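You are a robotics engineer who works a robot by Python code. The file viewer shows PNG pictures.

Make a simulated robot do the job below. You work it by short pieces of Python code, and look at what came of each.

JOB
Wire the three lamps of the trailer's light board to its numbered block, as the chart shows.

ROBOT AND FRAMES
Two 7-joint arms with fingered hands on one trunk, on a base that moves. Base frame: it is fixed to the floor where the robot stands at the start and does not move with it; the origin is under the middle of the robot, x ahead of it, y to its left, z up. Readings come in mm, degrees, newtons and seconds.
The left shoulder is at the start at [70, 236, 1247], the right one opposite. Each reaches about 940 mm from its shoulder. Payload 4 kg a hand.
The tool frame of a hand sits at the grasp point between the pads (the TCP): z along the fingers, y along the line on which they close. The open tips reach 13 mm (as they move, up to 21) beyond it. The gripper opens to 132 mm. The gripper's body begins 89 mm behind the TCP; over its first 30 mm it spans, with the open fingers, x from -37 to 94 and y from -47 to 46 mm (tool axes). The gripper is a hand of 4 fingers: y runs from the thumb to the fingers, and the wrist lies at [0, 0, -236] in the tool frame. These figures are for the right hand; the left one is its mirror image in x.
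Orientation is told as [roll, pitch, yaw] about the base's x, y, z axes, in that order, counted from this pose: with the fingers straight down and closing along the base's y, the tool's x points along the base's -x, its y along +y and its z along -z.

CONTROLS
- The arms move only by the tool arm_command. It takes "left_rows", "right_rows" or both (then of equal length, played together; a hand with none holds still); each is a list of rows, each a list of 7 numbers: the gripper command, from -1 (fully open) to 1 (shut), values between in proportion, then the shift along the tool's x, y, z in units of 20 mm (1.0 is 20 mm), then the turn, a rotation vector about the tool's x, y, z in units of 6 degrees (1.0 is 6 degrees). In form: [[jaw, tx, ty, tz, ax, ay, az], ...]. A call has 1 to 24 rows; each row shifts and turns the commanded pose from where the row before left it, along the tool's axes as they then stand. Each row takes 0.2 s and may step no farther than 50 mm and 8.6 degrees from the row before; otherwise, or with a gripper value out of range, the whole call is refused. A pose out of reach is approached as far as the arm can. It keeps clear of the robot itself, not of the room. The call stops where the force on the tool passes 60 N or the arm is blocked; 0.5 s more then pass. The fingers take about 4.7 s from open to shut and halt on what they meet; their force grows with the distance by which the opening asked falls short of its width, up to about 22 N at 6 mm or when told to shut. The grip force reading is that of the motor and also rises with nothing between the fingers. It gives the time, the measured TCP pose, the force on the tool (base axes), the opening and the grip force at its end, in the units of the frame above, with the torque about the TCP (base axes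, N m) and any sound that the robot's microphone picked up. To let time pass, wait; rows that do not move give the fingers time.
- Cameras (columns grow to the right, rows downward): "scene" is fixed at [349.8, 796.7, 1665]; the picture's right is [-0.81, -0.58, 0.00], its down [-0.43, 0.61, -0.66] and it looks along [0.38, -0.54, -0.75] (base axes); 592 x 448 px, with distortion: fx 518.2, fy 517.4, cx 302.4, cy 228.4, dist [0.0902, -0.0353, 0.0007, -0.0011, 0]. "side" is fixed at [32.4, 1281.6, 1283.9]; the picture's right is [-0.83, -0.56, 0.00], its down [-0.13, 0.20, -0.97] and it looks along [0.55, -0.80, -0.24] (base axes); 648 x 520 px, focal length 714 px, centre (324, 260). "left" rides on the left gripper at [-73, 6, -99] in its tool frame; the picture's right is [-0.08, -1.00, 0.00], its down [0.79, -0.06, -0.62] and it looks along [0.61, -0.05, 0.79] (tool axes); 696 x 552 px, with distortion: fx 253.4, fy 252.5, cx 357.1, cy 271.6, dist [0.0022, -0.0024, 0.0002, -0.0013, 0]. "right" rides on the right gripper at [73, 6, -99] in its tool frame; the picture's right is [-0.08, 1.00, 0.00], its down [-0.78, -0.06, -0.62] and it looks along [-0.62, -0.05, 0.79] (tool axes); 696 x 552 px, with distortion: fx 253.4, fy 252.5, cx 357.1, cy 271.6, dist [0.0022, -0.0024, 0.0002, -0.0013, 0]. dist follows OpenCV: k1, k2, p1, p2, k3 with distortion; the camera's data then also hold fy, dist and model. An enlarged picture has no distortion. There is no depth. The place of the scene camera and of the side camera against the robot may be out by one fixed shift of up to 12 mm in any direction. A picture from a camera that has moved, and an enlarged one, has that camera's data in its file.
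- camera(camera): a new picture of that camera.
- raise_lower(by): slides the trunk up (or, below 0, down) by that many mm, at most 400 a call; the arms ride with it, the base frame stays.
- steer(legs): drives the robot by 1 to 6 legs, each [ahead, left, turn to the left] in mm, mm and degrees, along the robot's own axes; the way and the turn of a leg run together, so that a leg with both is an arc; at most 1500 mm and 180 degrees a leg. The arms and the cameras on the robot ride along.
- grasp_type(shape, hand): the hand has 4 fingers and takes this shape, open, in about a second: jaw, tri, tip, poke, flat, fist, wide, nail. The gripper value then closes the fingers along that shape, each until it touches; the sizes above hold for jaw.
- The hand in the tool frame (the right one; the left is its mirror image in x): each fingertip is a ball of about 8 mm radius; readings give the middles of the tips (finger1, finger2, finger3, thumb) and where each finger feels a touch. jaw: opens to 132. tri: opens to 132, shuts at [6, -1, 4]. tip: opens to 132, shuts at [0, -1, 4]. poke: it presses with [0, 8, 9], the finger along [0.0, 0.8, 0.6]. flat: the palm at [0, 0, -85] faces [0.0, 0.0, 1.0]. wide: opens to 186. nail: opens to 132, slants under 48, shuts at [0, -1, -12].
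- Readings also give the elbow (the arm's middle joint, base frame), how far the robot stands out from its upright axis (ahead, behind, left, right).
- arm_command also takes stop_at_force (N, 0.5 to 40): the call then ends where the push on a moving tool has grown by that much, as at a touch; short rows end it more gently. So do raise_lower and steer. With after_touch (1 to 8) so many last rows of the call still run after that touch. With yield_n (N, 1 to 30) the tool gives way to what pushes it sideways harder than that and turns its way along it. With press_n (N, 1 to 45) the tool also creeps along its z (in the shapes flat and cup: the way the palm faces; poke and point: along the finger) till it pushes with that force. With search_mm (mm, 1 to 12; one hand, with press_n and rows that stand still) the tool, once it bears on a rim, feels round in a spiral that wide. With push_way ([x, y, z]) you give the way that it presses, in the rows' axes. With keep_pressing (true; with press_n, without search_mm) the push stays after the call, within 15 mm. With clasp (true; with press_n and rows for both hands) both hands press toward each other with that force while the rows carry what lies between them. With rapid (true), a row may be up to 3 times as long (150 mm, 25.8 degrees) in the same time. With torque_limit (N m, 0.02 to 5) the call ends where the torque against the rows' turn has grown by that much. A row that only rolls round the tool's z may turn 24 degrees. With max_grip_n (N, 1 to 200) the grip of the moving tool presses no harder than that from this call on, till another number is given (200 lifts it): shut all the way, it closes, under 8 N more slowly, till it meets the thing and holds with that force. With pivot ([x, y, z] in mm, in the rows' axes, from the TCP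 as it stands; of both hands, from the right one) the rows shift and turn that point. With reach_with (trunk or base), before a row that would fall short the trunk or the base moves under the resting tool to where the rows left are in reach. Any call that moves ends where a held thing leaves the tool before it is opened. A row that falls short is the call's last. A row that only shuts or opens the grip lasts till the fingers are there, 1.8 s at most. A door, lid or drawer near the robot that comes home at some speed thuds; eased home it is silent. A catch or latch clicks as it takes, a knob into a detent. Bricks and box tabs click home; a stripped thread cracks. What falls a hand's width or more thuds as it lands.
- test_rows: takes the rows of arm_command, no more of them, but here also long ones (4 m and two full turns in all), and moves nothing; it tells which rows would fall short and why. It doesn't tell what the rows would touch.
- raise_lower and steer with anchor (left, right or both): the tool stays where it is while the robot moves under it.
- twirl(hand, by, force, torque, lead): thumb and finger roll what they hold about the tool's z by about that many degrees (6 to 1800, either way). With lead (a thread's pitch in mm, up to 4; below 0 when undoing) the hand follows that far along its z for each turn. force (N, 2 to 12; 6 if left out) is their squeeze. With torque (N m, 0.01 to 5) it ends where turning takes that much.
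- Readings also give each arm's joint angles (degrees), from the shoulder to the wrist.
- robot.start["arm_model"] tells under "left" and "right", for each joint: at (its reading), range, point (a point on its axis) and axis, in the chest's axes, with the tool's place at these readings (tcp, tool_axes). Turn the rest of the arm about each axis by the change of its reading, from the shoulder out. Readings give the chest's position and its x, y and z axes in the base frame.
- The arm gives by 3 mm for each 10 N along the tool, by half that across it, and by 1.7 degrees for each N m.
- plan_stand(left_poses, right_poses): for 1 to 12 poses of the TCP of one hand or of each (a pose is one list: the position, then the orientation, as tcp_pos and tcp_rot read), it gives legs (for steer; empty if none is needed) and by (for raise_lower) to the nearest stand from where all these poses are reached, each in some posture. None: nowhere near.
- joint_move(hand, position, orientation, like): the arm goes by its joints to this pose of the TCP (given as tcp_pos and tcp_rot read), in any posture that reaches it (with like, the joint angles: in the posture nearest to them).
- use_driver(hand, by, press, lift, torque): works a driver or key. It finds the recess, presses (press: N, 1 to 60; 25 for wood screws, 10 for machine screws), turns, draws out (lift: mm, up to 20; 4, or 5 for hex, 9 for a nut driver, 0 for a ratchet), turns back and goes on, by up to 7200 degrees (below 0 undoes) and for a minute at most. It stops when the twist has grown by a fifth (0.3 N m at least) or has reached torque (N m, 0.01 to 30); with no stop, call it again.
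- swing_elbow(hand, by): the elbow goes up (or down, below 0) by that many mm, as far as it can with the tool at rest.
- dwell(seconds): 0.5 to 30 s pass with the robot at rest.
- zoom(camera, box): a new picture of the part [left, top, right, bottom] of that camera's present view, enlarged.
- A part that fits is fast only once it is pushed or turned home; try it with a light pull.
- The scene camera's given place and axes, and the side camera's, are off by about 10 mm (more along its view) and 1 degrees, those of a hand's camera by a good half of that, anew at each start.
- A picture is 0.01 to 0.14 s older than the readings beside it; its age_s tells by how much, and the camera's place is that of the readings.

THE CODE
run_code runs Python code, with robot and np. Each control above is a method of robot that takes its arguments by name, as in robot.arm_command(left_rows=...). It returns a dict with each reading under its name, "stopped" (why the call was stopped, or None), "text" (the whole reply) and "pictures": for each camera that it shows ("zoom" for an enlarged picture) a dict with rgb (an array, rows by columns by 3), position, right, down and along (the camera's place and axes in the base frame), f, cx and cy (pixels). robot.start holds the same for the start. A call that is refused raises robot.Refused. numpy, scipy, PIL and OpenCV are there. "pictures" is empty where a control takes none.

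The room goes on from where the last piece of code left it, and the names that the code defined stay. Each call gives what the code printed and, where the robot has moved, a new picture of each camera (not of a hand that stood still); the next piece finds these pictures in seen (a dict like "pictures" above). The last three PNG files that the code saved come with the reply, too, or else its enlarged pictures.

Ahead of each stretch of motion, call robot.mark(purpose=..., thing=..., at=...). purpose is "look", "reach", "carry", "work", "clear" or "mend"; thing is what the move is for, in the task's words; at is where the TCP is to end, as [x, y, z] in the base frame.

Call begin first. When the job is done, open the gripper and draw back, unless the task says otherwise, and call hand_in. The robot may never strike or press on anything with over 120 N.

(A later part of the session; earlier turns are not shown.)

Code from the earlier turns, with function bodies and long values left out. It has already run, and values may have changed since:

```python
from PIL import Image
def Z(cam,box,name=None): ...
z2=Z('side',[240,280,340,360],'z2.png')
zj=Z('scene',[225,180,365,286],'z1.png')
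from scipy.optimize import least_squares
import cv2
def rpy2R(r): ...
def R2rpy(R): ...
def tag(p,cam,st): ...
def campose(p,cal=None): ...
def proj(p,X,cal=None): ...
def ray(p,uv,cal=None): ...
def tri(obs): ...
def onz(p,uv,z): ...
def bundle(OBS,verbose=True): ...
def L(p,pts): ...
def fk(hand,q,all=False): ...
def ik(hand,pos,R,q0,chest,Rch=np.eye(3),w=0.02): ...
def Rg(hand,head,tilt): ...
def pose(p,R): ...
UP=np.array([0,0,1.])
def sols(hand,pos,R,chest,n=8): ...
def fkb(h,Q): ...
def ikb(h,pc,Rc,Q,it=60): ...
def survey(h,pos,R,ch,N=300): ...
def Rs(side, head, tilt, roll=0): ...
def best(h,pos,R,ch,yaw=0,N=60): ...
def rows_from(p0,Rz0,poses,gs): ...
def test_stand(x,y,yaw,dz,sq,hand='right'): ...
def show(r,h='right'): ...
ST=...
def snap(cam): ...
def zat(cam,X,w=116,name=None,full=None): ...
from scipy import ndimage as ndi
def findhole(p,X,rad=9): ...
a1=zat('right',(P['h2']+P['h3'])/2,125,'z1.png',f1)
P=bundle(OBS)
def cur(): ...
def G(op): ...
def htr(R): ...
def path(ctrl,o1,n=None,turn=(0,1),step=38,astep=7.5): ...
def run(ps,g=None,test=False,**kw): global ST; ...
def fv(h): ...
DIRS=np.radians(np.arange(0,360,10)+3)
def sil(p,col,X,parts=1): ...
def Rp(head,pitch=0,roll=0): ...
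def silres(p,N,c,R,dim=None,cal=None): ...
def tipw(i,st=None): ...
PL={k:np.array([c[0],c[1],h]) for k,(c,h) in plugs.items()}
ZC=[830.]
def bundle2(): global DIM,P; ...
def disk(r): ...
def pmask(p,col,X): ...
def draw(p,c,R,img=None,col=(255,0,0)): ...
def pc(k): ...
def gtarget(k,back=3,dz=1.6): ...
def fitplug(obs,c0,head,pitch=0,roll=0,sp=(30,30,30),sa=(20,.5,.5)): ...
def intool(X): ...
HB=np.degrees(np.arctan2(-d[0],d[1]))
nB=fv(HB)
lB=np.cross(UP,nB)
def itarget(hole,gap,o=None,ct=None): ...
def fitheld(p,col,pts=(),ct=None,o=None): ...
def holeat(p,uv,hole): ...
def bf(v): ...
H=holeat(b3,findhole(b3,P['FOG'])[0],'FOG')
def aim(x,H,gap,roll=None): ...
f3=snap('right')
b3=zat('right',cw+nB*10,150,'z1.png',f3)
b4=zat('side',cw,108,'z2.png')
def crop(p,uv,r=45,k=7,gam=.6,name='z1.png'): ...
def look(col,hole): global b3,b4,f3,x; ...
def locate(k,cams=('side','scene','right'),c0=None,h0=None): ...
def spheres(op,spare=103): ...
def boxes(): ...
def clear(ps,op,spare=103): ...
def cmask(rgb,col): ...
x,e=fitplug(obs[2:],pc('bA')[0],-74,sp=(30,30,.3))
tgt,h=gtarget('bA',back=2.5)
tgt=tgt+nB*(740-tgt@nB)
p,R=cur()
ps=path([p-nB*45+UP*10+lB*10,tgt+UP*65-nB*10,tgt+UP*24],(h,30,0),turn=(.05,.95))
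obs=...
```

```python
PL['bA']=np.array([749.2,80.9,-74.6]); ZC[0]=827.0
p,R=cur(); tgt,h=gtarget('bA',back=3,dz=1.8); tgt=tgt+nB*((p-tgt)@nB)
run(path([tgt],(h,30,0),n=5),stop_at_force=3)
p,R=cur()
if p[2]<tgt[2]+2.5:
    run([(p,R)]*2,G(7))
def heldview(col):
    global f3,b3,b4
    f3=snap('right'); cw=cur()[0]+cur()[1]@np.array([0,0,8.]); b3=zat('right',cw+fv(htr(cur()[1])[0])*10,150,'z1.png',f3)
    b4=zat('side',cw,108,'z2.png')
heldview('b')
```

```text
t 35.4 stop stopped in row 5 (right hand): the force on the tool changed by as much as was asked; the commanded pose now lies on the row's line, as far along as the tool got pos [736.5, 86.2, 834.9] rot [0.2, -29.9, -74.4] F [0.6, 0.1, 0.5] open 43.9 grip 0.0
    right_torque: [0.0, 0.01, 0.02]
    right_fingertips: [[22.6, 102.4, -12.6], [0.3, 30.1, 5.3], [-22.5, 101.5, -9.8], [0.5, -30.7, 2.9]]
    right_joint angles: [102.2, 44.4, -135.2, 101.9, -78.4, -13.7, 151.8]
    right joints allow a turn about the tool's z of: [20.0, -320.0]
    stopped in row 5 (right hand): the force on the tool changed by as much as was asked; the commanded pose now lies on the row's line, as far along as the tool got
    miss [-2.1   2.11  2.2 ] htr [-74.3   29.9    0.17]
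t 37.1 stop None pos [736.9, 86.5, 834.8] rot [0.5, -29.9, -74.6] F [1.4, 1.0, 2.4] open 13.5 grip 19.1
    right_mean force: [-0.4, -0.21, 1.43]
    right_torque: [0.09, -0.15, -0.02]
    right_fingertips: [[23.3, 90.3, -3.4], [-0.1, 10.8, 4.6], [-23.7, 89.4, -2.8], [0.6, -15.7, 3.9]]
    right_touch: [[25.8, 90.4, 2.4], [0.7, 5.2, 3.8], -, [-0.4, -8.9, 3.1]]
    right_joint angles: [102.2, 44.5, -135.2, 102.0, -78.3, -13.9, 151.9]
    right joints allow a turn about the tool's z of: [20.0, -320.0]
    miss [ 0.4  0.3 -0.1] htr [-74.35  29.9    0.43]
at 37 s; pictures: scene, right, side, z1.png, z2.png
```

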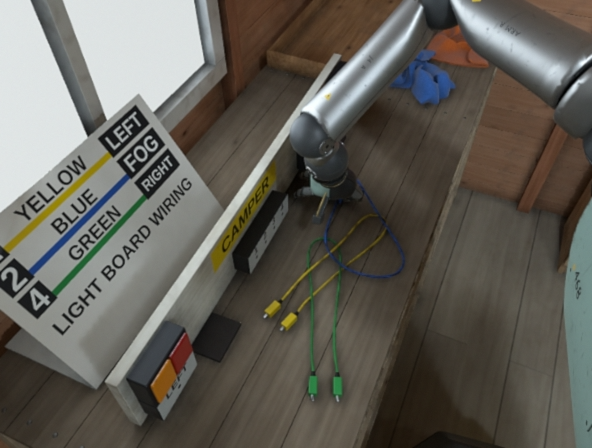

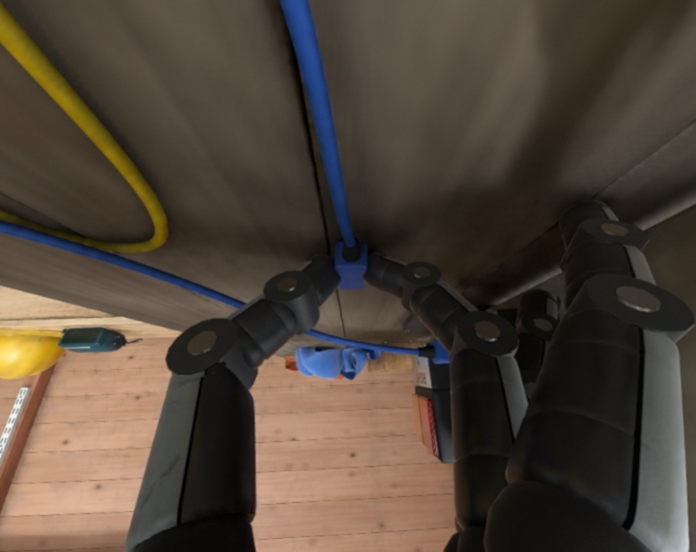

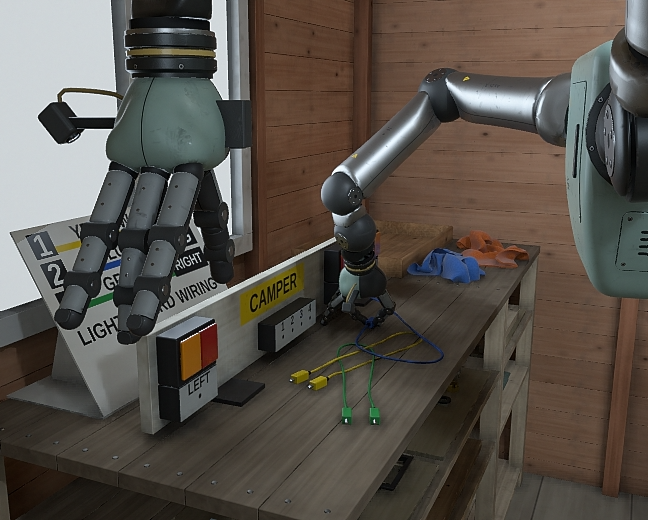

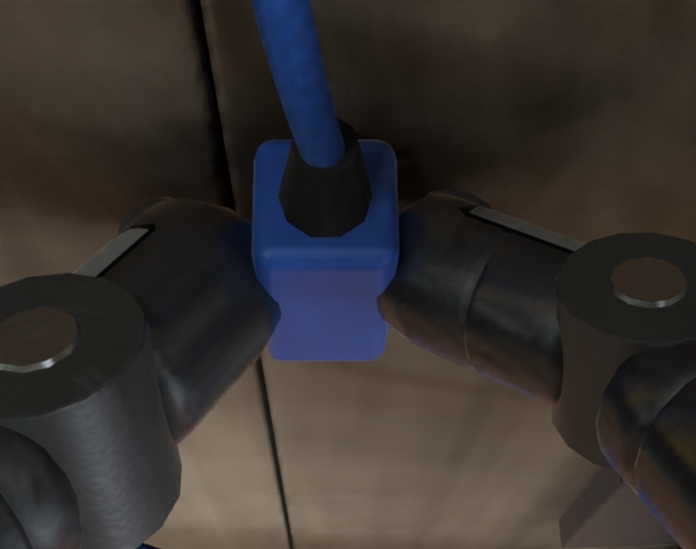

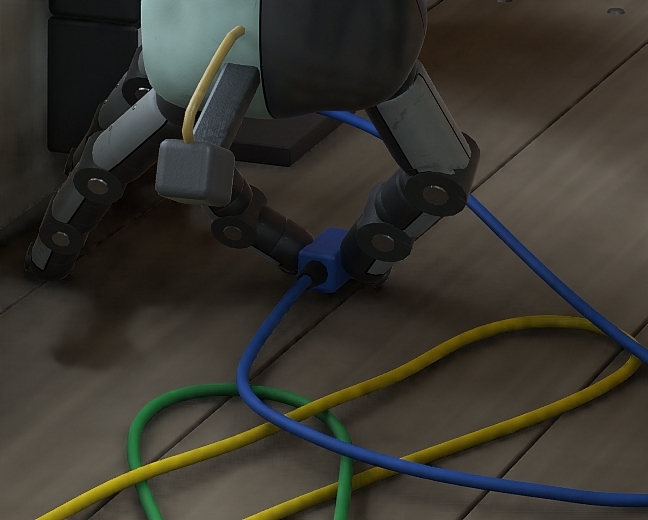

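```python
def sil(p,col,X,parts=1):
    # all pieces of the colour that lie wholly near the plug's body
    m=ndi.binary_opening(cmask(p['rgb'],col),iterations=2); lab,n=ndi.label(m); uv=proj(p,X)
    o,Rc=campose(p); s=p['f']/((X-o)@Rc[:,2])
    yy,xx=np.nonzero(m); d=np.hypot(xx-uv[0],yy-uv[1]); l=lab[yy,xx]
    keep=[l[np.argmin(d)]]+[i for i in range(1,n+1) if d[l==i].max()<21*s and (l==i).sum()>3*s*s and p['cam']=='right']
    k=np.isin(l,keep); xx,yy=xx[k],yy[k]
    hull=cv2.convexHull(np.stack([xx,yy],1).astype(np.float32))[:,0]; p['hull']=hull
    d=np.stack([np.cos(DIRS),np.sin(DIRS)],1); hh=((hull-[p['cx'],p['cy']])@d.T).max(0)+.2
    N=np.concatenate([d,-hh[:,None]/p['f']],1); return N/np.linalg.norm(N,axis=1)[:,None]
def showfit(x):
    im=draw(b3,x[:3],Rp(*x[3:])); cv2.polylines(im,[b3['hull'].astype(np.int32)],True,(255,255,255),1); Image.fromarray(im).save('z1.png')
CT=np.array([-1,-2,9.]); x=fitheld(b3,'b'); showfit(x); CT=intool(x[:3]); RT=cur()[1].T@Rp(*x[3:])
def handfor(hole,gap,proll,H=None):
    Rpl=Rp(HB,0,proll); R=Rpl@RT.T
    return (P[hole] if H is None else H)-(25+gap)*nB-R@CT,R
for pr in(0,5,10,15):
    t,R=handfor('h2',-10,pr); print(pr,htr(R),clear([(t,R)],14,76))
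```

```text
plug [736.89  80.76 829.3  -79.01  -2.04   2.66] in tool [-2.06 -1.6   7.51] rms 0.10879238274158994 []
0 [16.53 31.72 -2.38] [4.0]
5 [16.53 32.13  2.6 ] [2.9]
10 [16.57 32.54  7.59] [1.3]
15 [16.64 32.96 12.57] [-0.5]
at 37 s; pictures: z1.png
```

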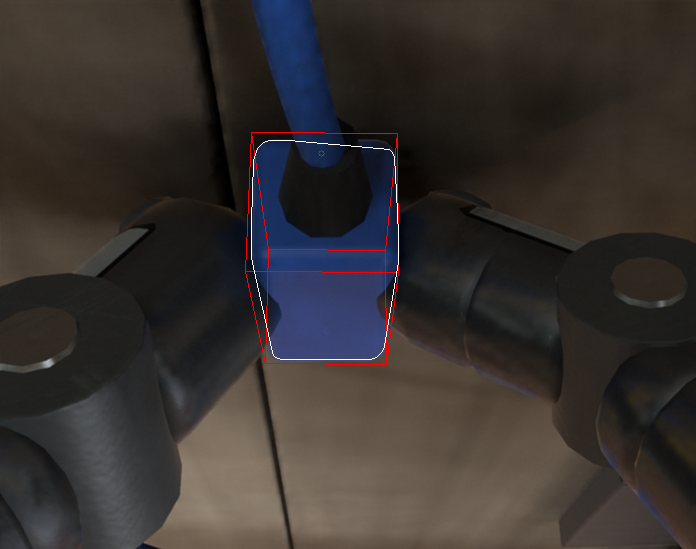

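```python
def cmask(rgb,col):
    im=ndi.gaussian_filter(rgb.astype(float),(.7,.7,0)); r,g,b=im[...,0],im[...,1],im[...,2]
    s={'b':(b-r)/(b+r+10)-.2,'g':(g-r)/(g+r+10)-.17,'y':(np.minimum(r,g)-b)/(g+b+10)-.38}[col]
    v={'b':b,'g':g,'y':r}[col]
    return (s>0)&(v>.45*np.median(v[s>0]))&((g>19)|(col!='b'))
p,R=cur(); t,R1=handfor('h2',22,2)
ps=path([p+UP*60-nB*15,t-nB*75+UP*30-lB*40,t],htr(R1),turn=(.05,.8)); print(clear(ps,14,76))
robot.mark(purpose='carry',thing='second blue plug to socket 2',at=list(map(float,handfor('h2',0,2)[0])))
def measure(col,hole):
    global x,H,CT,RT
    heldview(col); x=fitheld(b3,col); showfit(x); hh=findhole(b3,P[hole]); print(hh)
    if hh: H=holeat(b3,hh[0],hole); print('hole-tip',bf(H-x[:3]-25*Rp(*x[3:])[:,0]),'hole-P',bf(H-P[hole]))
    Image.fromarray(draw(b4,x[:3],Rp(*x[3:]))).save('z2.png')
if min(clear(ps,14,76))>8:
    run(ps,1.,test=True); measure('b','h2')
```

```text
[15.6, 29.7, 31.0, 26.3, 25.5, 17.8, 23.3, 30.3, 37.6, 45.2, 52.6, 59.0, 62.6, 51.8, 37.8, 30.6]
t 40.7 stop None pos [725.2, 285.7, 867.6] rot [-0.5, -31.5, 16.5] F [-0.2, -0.1, 0.0] open 12.2 grip 10.1
    right_torque: [-0.02, 0.01, 0.0]
    right_fingertips: [[22.6, 77.2, 4.7], [-0.1, 10.8, 4.6], [-23.4, 77.5, 3.7], [0.6, -15.7, 3.9]]
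    right_touch: [-, [-0.3, 4.6, 3.8], -, [-0.8, -8.7, 2.7]]
    right_joint angles: [97.8, 54.0, -121.5, 125.1, -54.5, -40.1, 66.1]
    right joints allow a turn about the tool's z of: [110.0, -240.0]
    miss [ 1.74 -2.72 -2.04] htr [16.24 31.5  -0.43]
plug [731.27 285.14 863.04  10.16  -1.64  -1.49] in tool [-2.45 -2.2   6.87] rms 1.0689236670406257 []
(array([361.58, 403.64]), array([1.59, 1.9 ]), array([6.29, 6.63]))
hole-tip [20.88  5.91  4.04] hole-P [0.   1.52 2.  ]
at 41 s; pictures: scene, right, side, z1.png, z2.png
```

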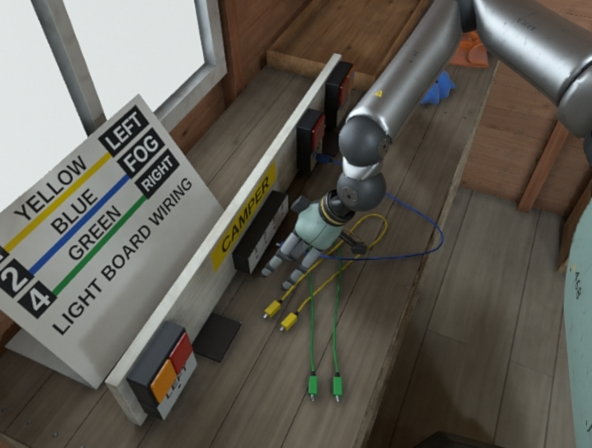

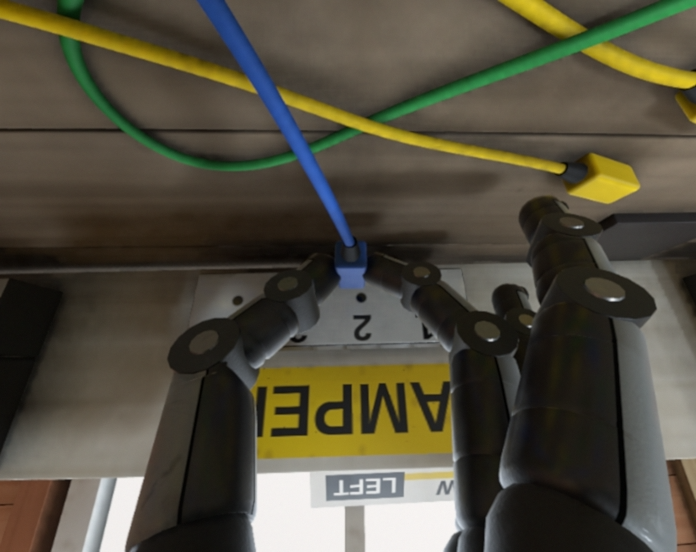

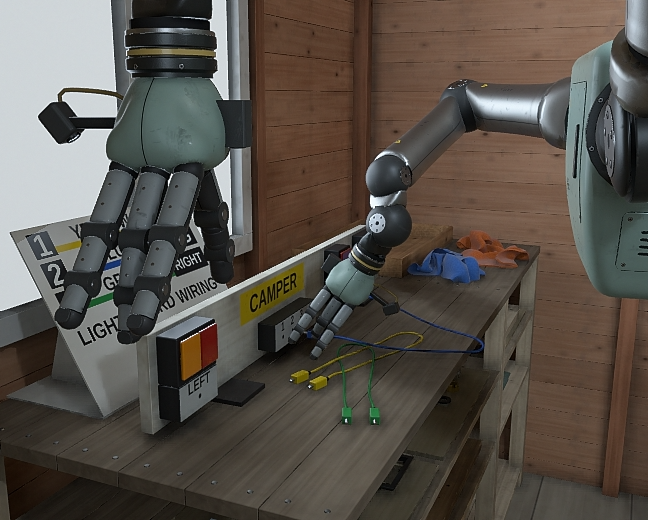

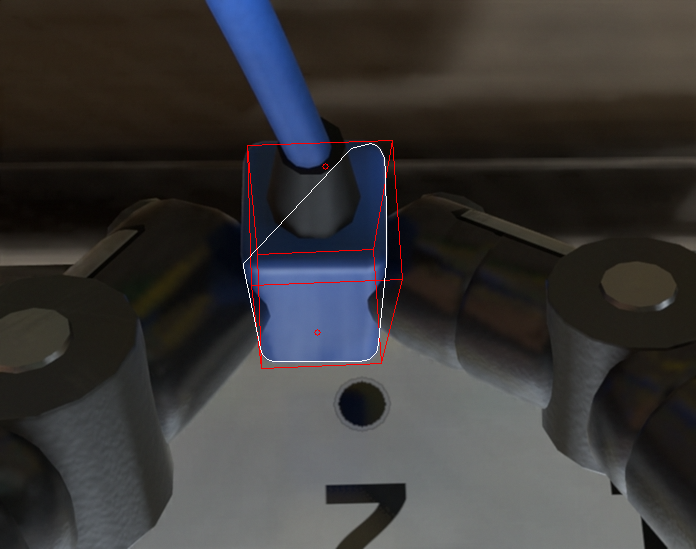

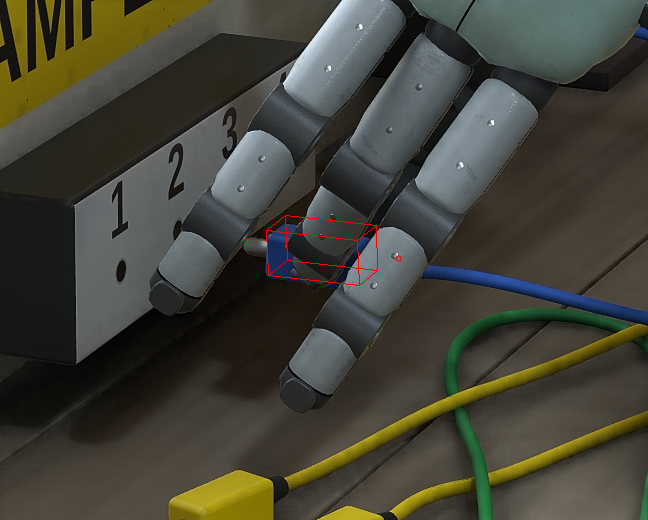

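```python
def cmask(rgb,col):
    im=ndi.gaussian_filter(rgb.astype(float),(.7,.7,0)); r,g,b=im[...,0],im[...,1],im[...,2]
    s={'b':(b-r)/(b+r+10)-.18,'g':(g-r)/(g+r+10)-.17,'y':(np.minimum(r,g)-b)/(g+b+10)-.38}[col]
    v={'b':b,'g':g,'y':r}[col]
    return (s>0)&(v>VMIN[col])&((g>20)|(col!='b'))
VMIN=dict(b=36,g=36,y=50)
x=fitheld(b3,'b'); showfit(x); print('hole-tip',bf(H-x[:3]-25*Rp(*x[3:])[:,0]))
z=zat('right',P['h4'],116,None,f3); hh=findhole(z,P['h4']); print(hh,bf(holeat(z,hh[0],'h4')-H))
Image.fromarray(draw(b4,x[:3],Rp(*x[3:]))).save('z2.png')
```

```text
plug [731.47 284.8  862.5   11.85   0.77   1.26] in tool [-2.25 -2.58  7.38] rms 0.031949391966832046 []
hole-tip [20.74  5.55  3.53]
(array([357.6 , 288.57]), array([1.39, 1.66]), array([6.01, 7.14])) [ -0.08 -79.99  -0.26]
at 41 s; pictures: z1.png, z2.png
```

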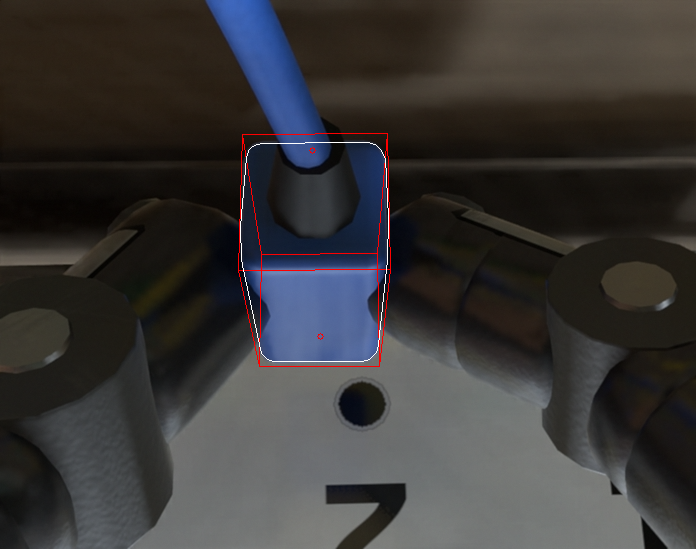

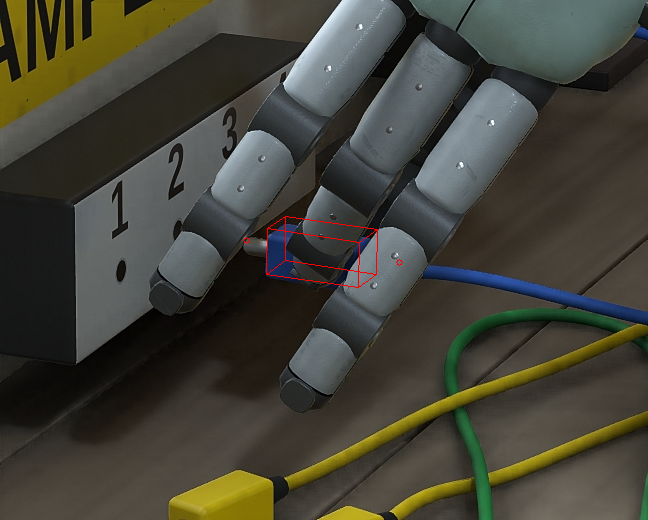

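```python
def archole(p,H0,hole):
    uv=proj(p,H0); o,Rc=campose(p); s=p['f']/((H0-o)@Rc[:,2])
    g=ndi.gaussian_filter(p['rgb'].astype(float)[...,:2].mean(2),.7); Y,X=np.indices(g.shape)
    pm=np.zeros(g.shape,np.uint8); cv2.fillConvexPoly(pm,p['hull'].astype(np.int32),1); pm=cv2.dilate(pm,disk(2))>0
    reg=(np.hypot(X-uv[0],Y-uv[1])<6*s)&~pm&(Y>p['hull'][:,1].max()-14)
    if reg.sum()<20: return None
    th=(np.percentile(g[reg],80)+np.percentile(g[reg],2))/2
    m=ndi.binary_opening(reg&(g<th),iterations=1); lab,n=ndi.label(m)
    if n==0: return None
    m=lab==1+np.argmax(np.bincount(lab.ravel())[1:])
    e=m&ndi.binary_dilation(reg&~m); pts=np.stack([X[e],Y[e]],1)
    W=np.array([bf(holeat(p,q,hole)-H0)[1:] for q in pts])
    r=least_squares(lambda c:np.linalg.norm(W-c,axis=1)-3.2,[W[:,0].mean(),W[:,1].max()-3.2],loss='soft_l1',f_scale=.15)
    print('arc',len(W),r.x,np.abs(r.fun).mean())
    return H0+lB*r.x[0]+UP*r.x[1]
def mouth(col,hole,gap=5):
    global x,H,CT,RT
    CT=intool(x[:3]); RT=cur()[1].T@Rp(*x[3:])
    t,o1=aim(x,H,gap)
    run(path([t-nB*6,t],o1,n=4))
    heldview(col); x=fitheld(b3,col); showfit(x); H2=archole(b3,H,hole)
    if H2 is not None: H=H2
    print('hole-tip',bf(H-x[:3]-25*Rp(*x[3:])[:,0]))
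    p,R=cur(); print('hole-tip by old fit',bf(H-p-R@CT-25*(R@RT)[:,0]))
    crop(b4,proj(b4,P[hole]-nB*8),gam=.9,name='z3.png')
mouth('b','h2')
```

```text
t 41.7 stop None pos [740.8, 294.5, 873.0] rot [-0.2, -30.8, 16.4] F [0.8, 0.0, 0.8] open 12.2 grip 9.7
    right_torque: [-0.01, -0.02, -0.01]
    right_fingertips: [[22.6, 77.2, 4.7], [-0.1, 10.8, 4.6], [-23.4, 77.5, 3.7], [0.6, -15.7, 3.9]]
    right_touch: [-, [0.3, 4.7, 3.9], -, [-1.1, -9.5, 3.3]]
    right_joint angles: [99.0, 52.0, -121.6, 121.8, -53.9, -36.6, 65.6]
    right joints allow a turn about the tool's z of: [110.0, -240.0]
    miss [1.28 0.11 1.46] htr [16.3  30.8  -0.17]
plug [747.06 294.16 866.47  12.19  -0.39   1.49] in tool [-1.73 -2.06  8.64] rms 0.04659930700580671 []
arc 14 [-0.51 -0.12] 0.06395018674002483
hole-tip [ 3.56 -1.07 -0.06]
hole-tip by old fit [ 3.72 -0.41 -1.6 ]
at 42 s; pictures: scene, right, side, z2.png, z1.png, z3.png
```

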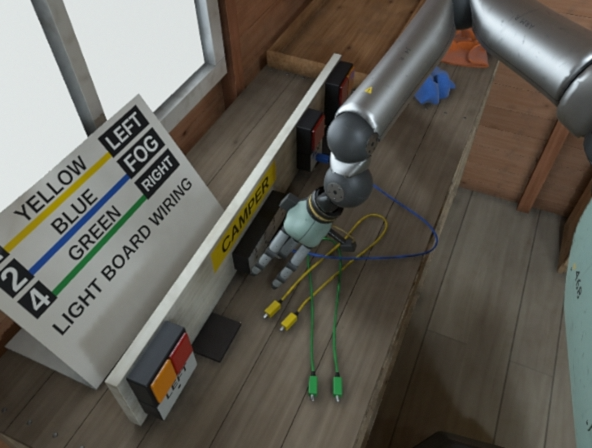

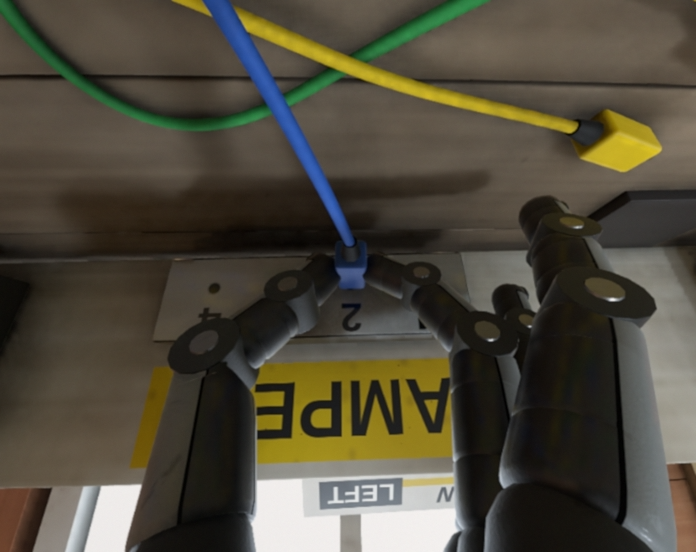

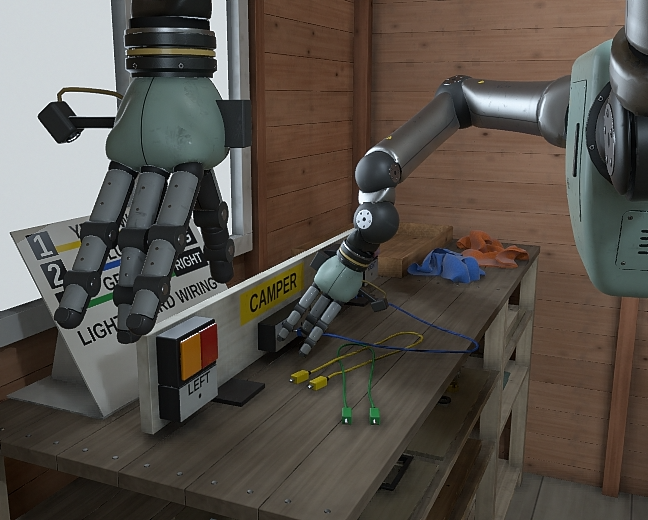

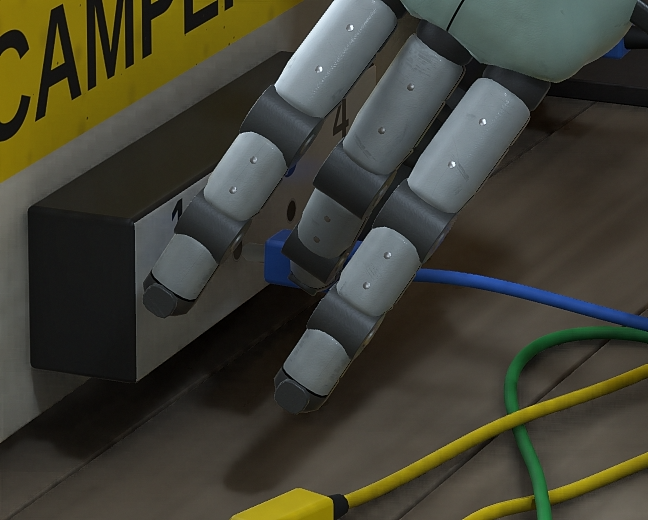

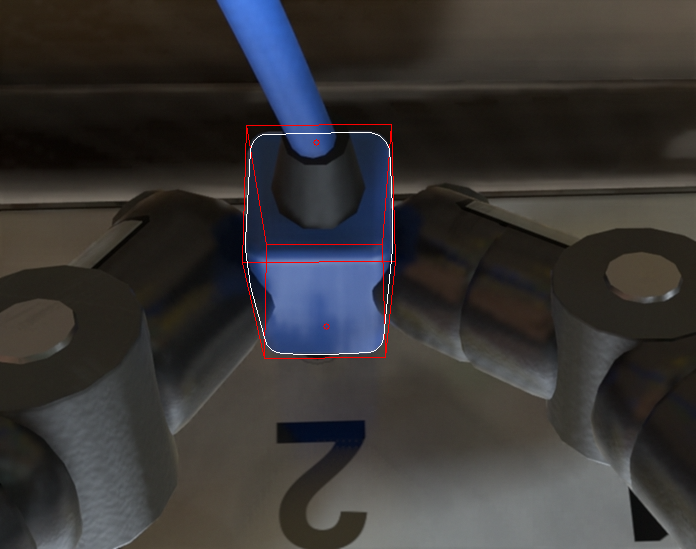

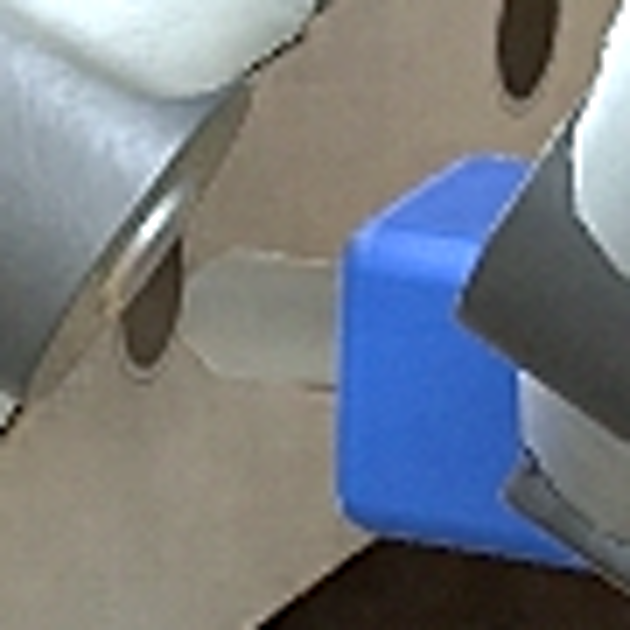

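```python
def push(dl,dz,gap,thing,F=17):
    p,R=cur(); p0=p+lB*dl+UP*dz
    robot.mark(purpose='work',thing=thing,at=list(map(float,p0+(gap+10)*nB)))
    r=run([(p0+nB*d,R) for d in np.arange(.6,gap+21,1.6)],stop_at_force=F)
    return 'snap' in r['text'] or 'click' in r['text']
def tug(thing):
    p,R=cur(); f=np.array(ST['right_force'])@nB; d=float(np.clip((2.8-f)/2.1,1,6))
    robot.mark(purpose='work',thing='light pull on '+thing,at=list(map(float,p-nB)))
    run([(p-nB*a,R) for a in(d/2,d,d,d)])
def after(col,hole):
    heldview(col); crop(b4,proj(b4,P[hole]-nB*8),gam=.9,name='z3.png')
    p,R=cur(); print('hole-tip',bf(P[hole]-p-R@CT-25*(R@RT)[:,0]))
if push(-1.1,0,2.5,'blue plug into socket 2'): tug('the blue plug in socket 2')
after('b','h2')
```

```text
t 44.9 stop None pos [753.5, 296.9, 872.9] rot [-0.3, -30.3, 16.6] F [-16.2, -6.3, 1.0] open 12.9 grip 22.1
    right_torque: [-0.05, 0.05, -0.03]
    right_fingertips: [[22.6, 77.2, 4.7], [-0.1, 10.8, 4.6], [-23.4, 77.5, 3.7], [-0.3, -13.7, 2.0]]
    right_touch: [-, [0.0, 6.1, 4.3], -, [0.3, -8.0, 2.9]]
    right_joint angles: [98.6, 51.4, -120.7, 118.4, -53.2, -34.0, 63.1]
    right joints allow a turn about the tool's z of: [110.0, -240.0]
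    heard: snap
    miss [-10.04  -1.25  -0.1 ] htr [16.45 30.3  -0.26]
t 45.8 stop None pos [753.6, 298.0, 872.4] rot [-0.2, -30.5, 16.5] F [-6.9, -3.3, -1.4] open 12.9 grip 22.4
    right_mean force: [-7.71, -4.09, 0.83]
    right_torque: [0.0, 0.03, 0.01]
    right_fingertips: [[22.6, 77.2, 4.7], [-0.1, 10.8, 4.6], [-23.4, 77.5, 3.7], [-0.3, -13.7, 2.0]]
    right_touch: [-, [0.0, 5.5, 4.0], -, [-0.1, -8.2, 3.5]]
    right_joint angles: [98.5, 51.6, -120.6, 119.0, -53.2, -34.7, 63.4]
    right joints allow a turn about the tool's z of: [110.0, -240.0]
    miss [ 5.97  2.33 -0.5 ] htr [16.4  30.5  -0.17]
hole-tip [-9.5  -2.27 -2.72]
at 46 s; pictures: scene, right, side, z1.png, z2.png, z3.png
```

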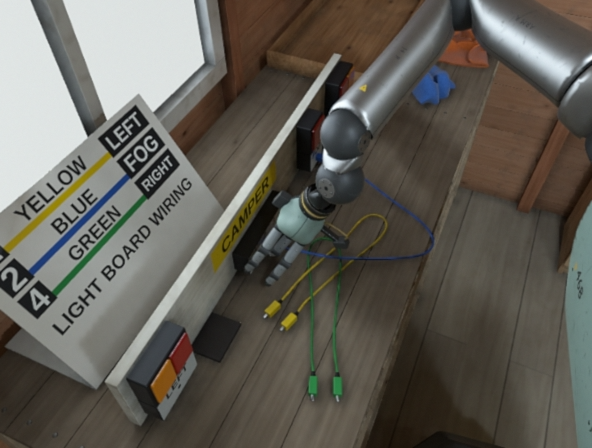

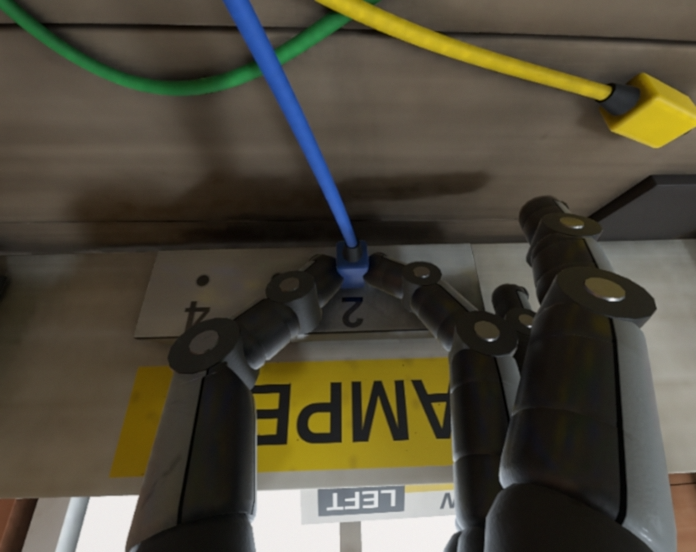

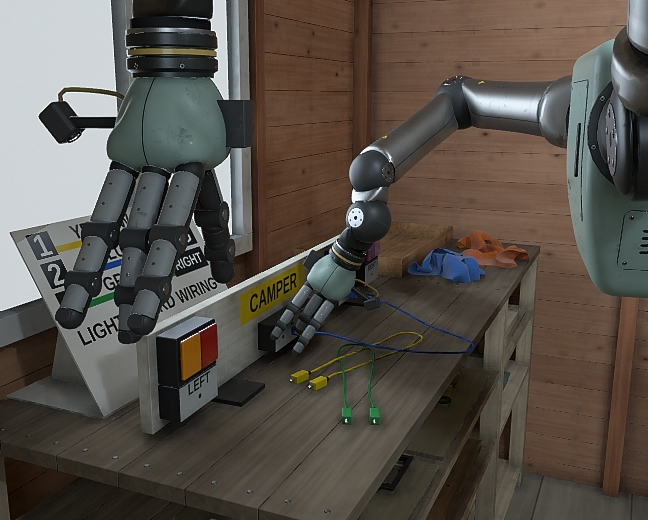

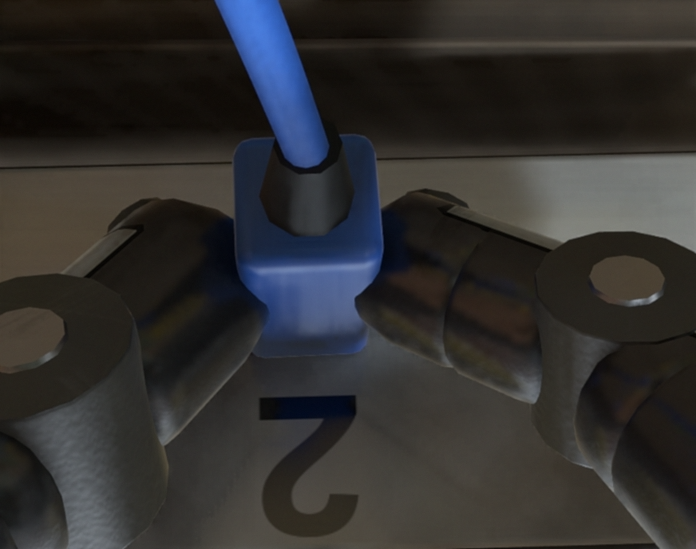

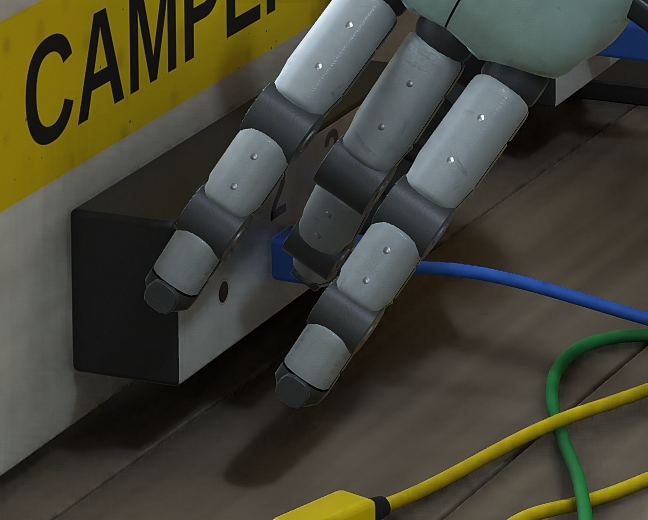

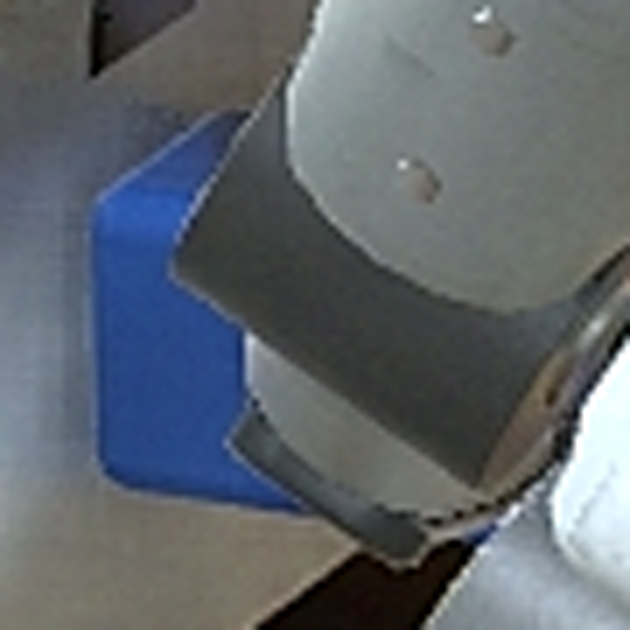

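```python
def tug(thing):
    p,R=cur(); f=np.array(ST.get('right_mean force',ST['right_force']))@nB; d=float(np.clip((2.6-f)/1.65,1,14))
    robot.mark(purpose='work',thing='light pull on '+thing,at=list(map(float,p-nB)))
    run([(p-nB*a,R) for a in(d/2,d,d,d,d)])
tug('the blue plug in socket 2')
for k in('yA','yB','gA','gB'):
    print(k,PL[k]); locate(k,('scene',))
after('b','h2')
```

```text
t 47.1 stop None pos [753.7, 296.8, 872.5] rot [-0.1, -30.9, 16.4] F [5.2, 0.4, -1.8] open 12.2 grip 22.4
    right_mean force: [4.44, -0.62, -2.55]
    right_torque: [-0.04, -0.05, 0.0]
    right_fingertips: [[22.6, 77.2, 4.7], [-0.1, 10.8, 4.6], [-23.4, 77.5, 3.7], [-0.1, -15.7, 3.3]]
    right_touch: [-, [-0.3, 6.3, 3.7], -, [0.3, -7.9, 3.0]]
    right_joint angles: [98.4, 52.0, -120.6, 119.8, -53.4, -35.7, 63.8]
    right joints allow a turn about the tool's z of: [110.0, -240.0]
    miss [6.62 0.17 0.1 ] htr [16.35 30.9  -0.09]
yA [688.88 394.98  83.67]
scene (array([688.87, 395.66, 827.03,  83.59,  -0.1 ,   0.03]), 0.23195304376563194)
yB [648.96 399.24  84.91]
scene (array([648.9 , 399.91, 827.04,  84.42,  -0.22,   0.11]), 0.21141940245030147)
gA [546.66 475.68 122.71]
scene (array([546.22, 476.23, 827.07, 122.63,  -0.11,   0.  ]), 0.12650328057754662)
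gB [512.69 454.16 122.84]
scene (array([512.11, 454.79, 827.08, 122.76,  -0.11,  -0.02]), 0.14519446317543203)
hole-tip [-9.39 -1.06 -3.02]
at 47 s; pictures: scene, side, z1.png, z2.png, z3.png
```

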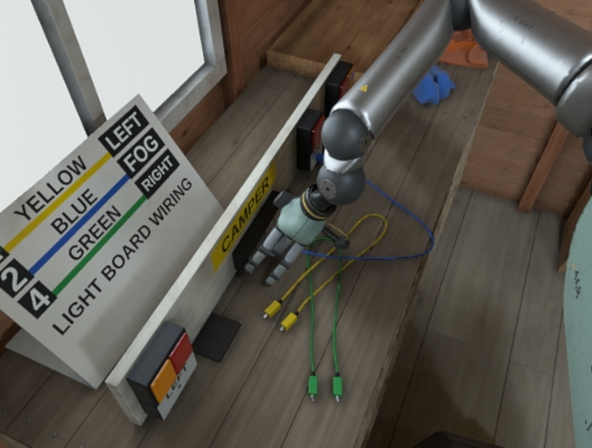

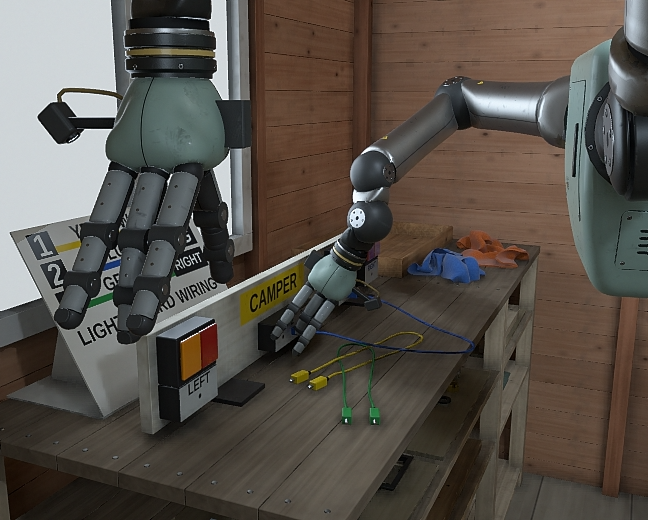

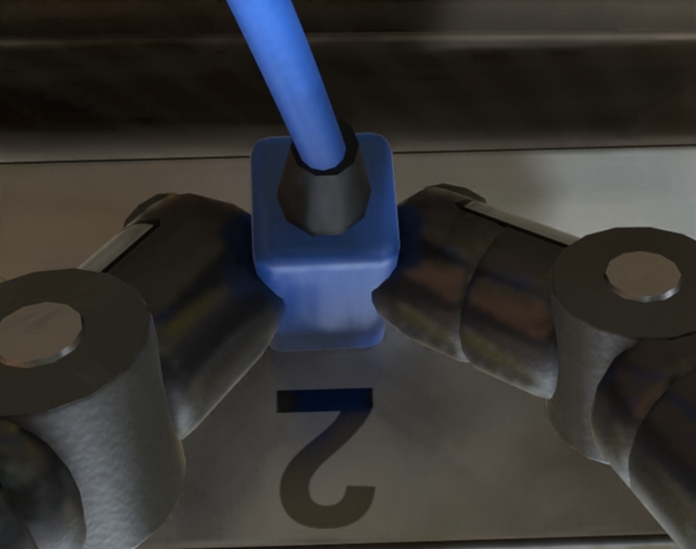

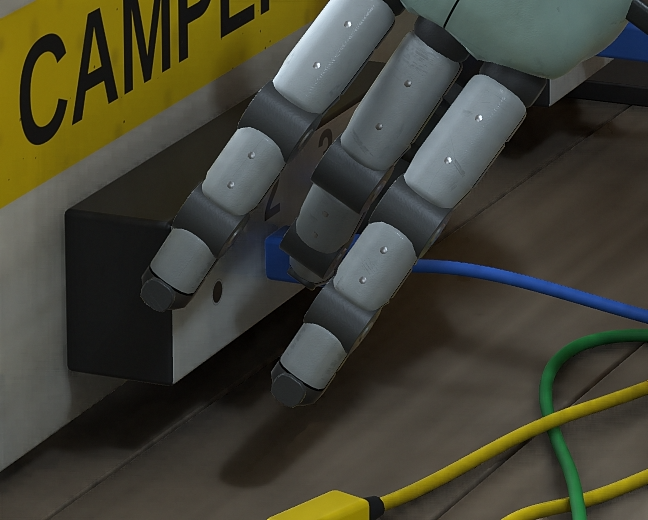

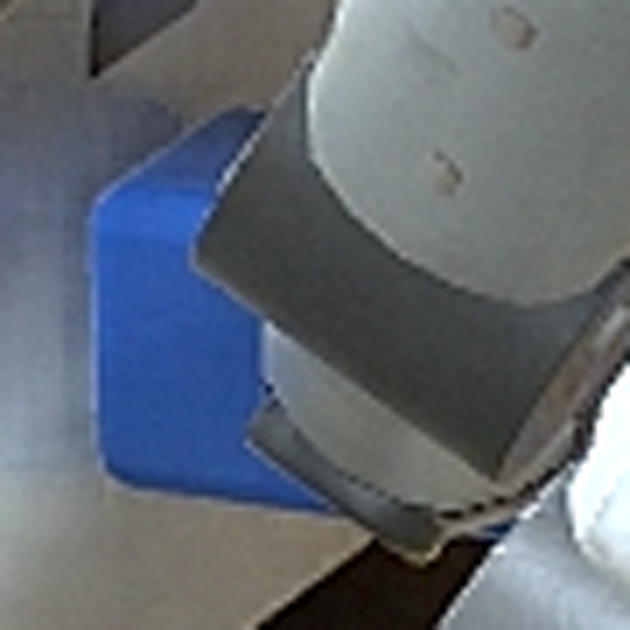

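```python
def release(op,thing,back=18,up=30):
    p,R=cur(); F=np.array(ST.get('right_mean force',ST['right_force'])); p1=p+np.clip(F/1.8,-2.5,2.5)
    robot.mark(purpose='clear',thing=thing,at=list(map(float,p-back*nB+UP*up)))
    run([(p1,R)]*3+[(p1-nB*back*a+UP*up*b,R) for a,b in((.08,.12),(.45,.55),(1,1))],G(op))
release(27,'blue plug in socket 2')
tgt,h=gtarget('yA',back=3,dz=3)
p,R=cur()
ps=path([p-nB*35+UP*15+lB*20,tgt+UP*75,tgt+UP*24],(h,30,0),turn=(.05,.9)); print(clear(ps,22))
robot.mark(purpose='reach',thing='first yellow plug',at=list(map(float,tgt)))
if min(clear(ps,22))>3:
    run(ps,G(21),test=True)
    obs=locate('yA',('scene','right'))
    b4=zat('side',pc('yA')[0]+UP*10-lB*30,108)
```

```text
t 48.8 stop None pos [735.6, 292.7, 902.4] rot [-0.1, -30.8, 16.4] F [0.4, 0.2, -0.4] open 26.2 grip 0.0
    right_torque: [-0.01, -0.02, 0.02]
    right_fingertips: [[23.3, 100.3, -9.0], [0.1, 21.6, 5.2], [-22.7, 99.5, -8.7], [-0.2, -22.3, 3.7]]
    right_joint angles: [101.8, 53.7, -118.7, 125.0, -59.5, -34.4, 68.7]
    right joints allow a turn about the tool's z of: [100.0, -240.0]
    miss [-2.95 -0.06  1.32] htr [16.35 30.8  -0.09]
[36.1, 41.4, 44.3, 45.2, 45.0, 43.2, 38.9, 34.1, 29.3, 24.2, 15.7, 13.1]
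t 51.7 stop None pos [686.7, 390.4, 858.8] rot [-0.4, -29.8, 83.9] F [0.3, -0.5, 0.3] open 20.8 grip 0.0
    right_torque: [0.01, 0.02, -0.01]
    right_fingertips: [[22.8, 100.2, -10.9], [-0.5, 18.3, 5.0], [-23.0, 100.5, -11.5], [-0.4, -19.8, 3.1]]
    right_joint angles: [96.9, 51.7, -122.0, 112.8, -33.9, -3.1, -7.7]
    right joints allow a turn about the tool's z of: [190.0, -170.0]
    miss [-0.61  0.53  0.9 ] htr [83.7  29.8  -0.35]
scene (array([689.74, 396.11, 826.93,  88.79,   0.06,   0.  ]), 1.2669929645067495)
right (array([687.17, 398.11, 826.39,  83.77,  -0.66,  -0.06]), 0.1760460472470549)
at 52 s; pictures: scene, right, side, 204_zoom.png, 206_zoom.png, 208_zoom.png
```

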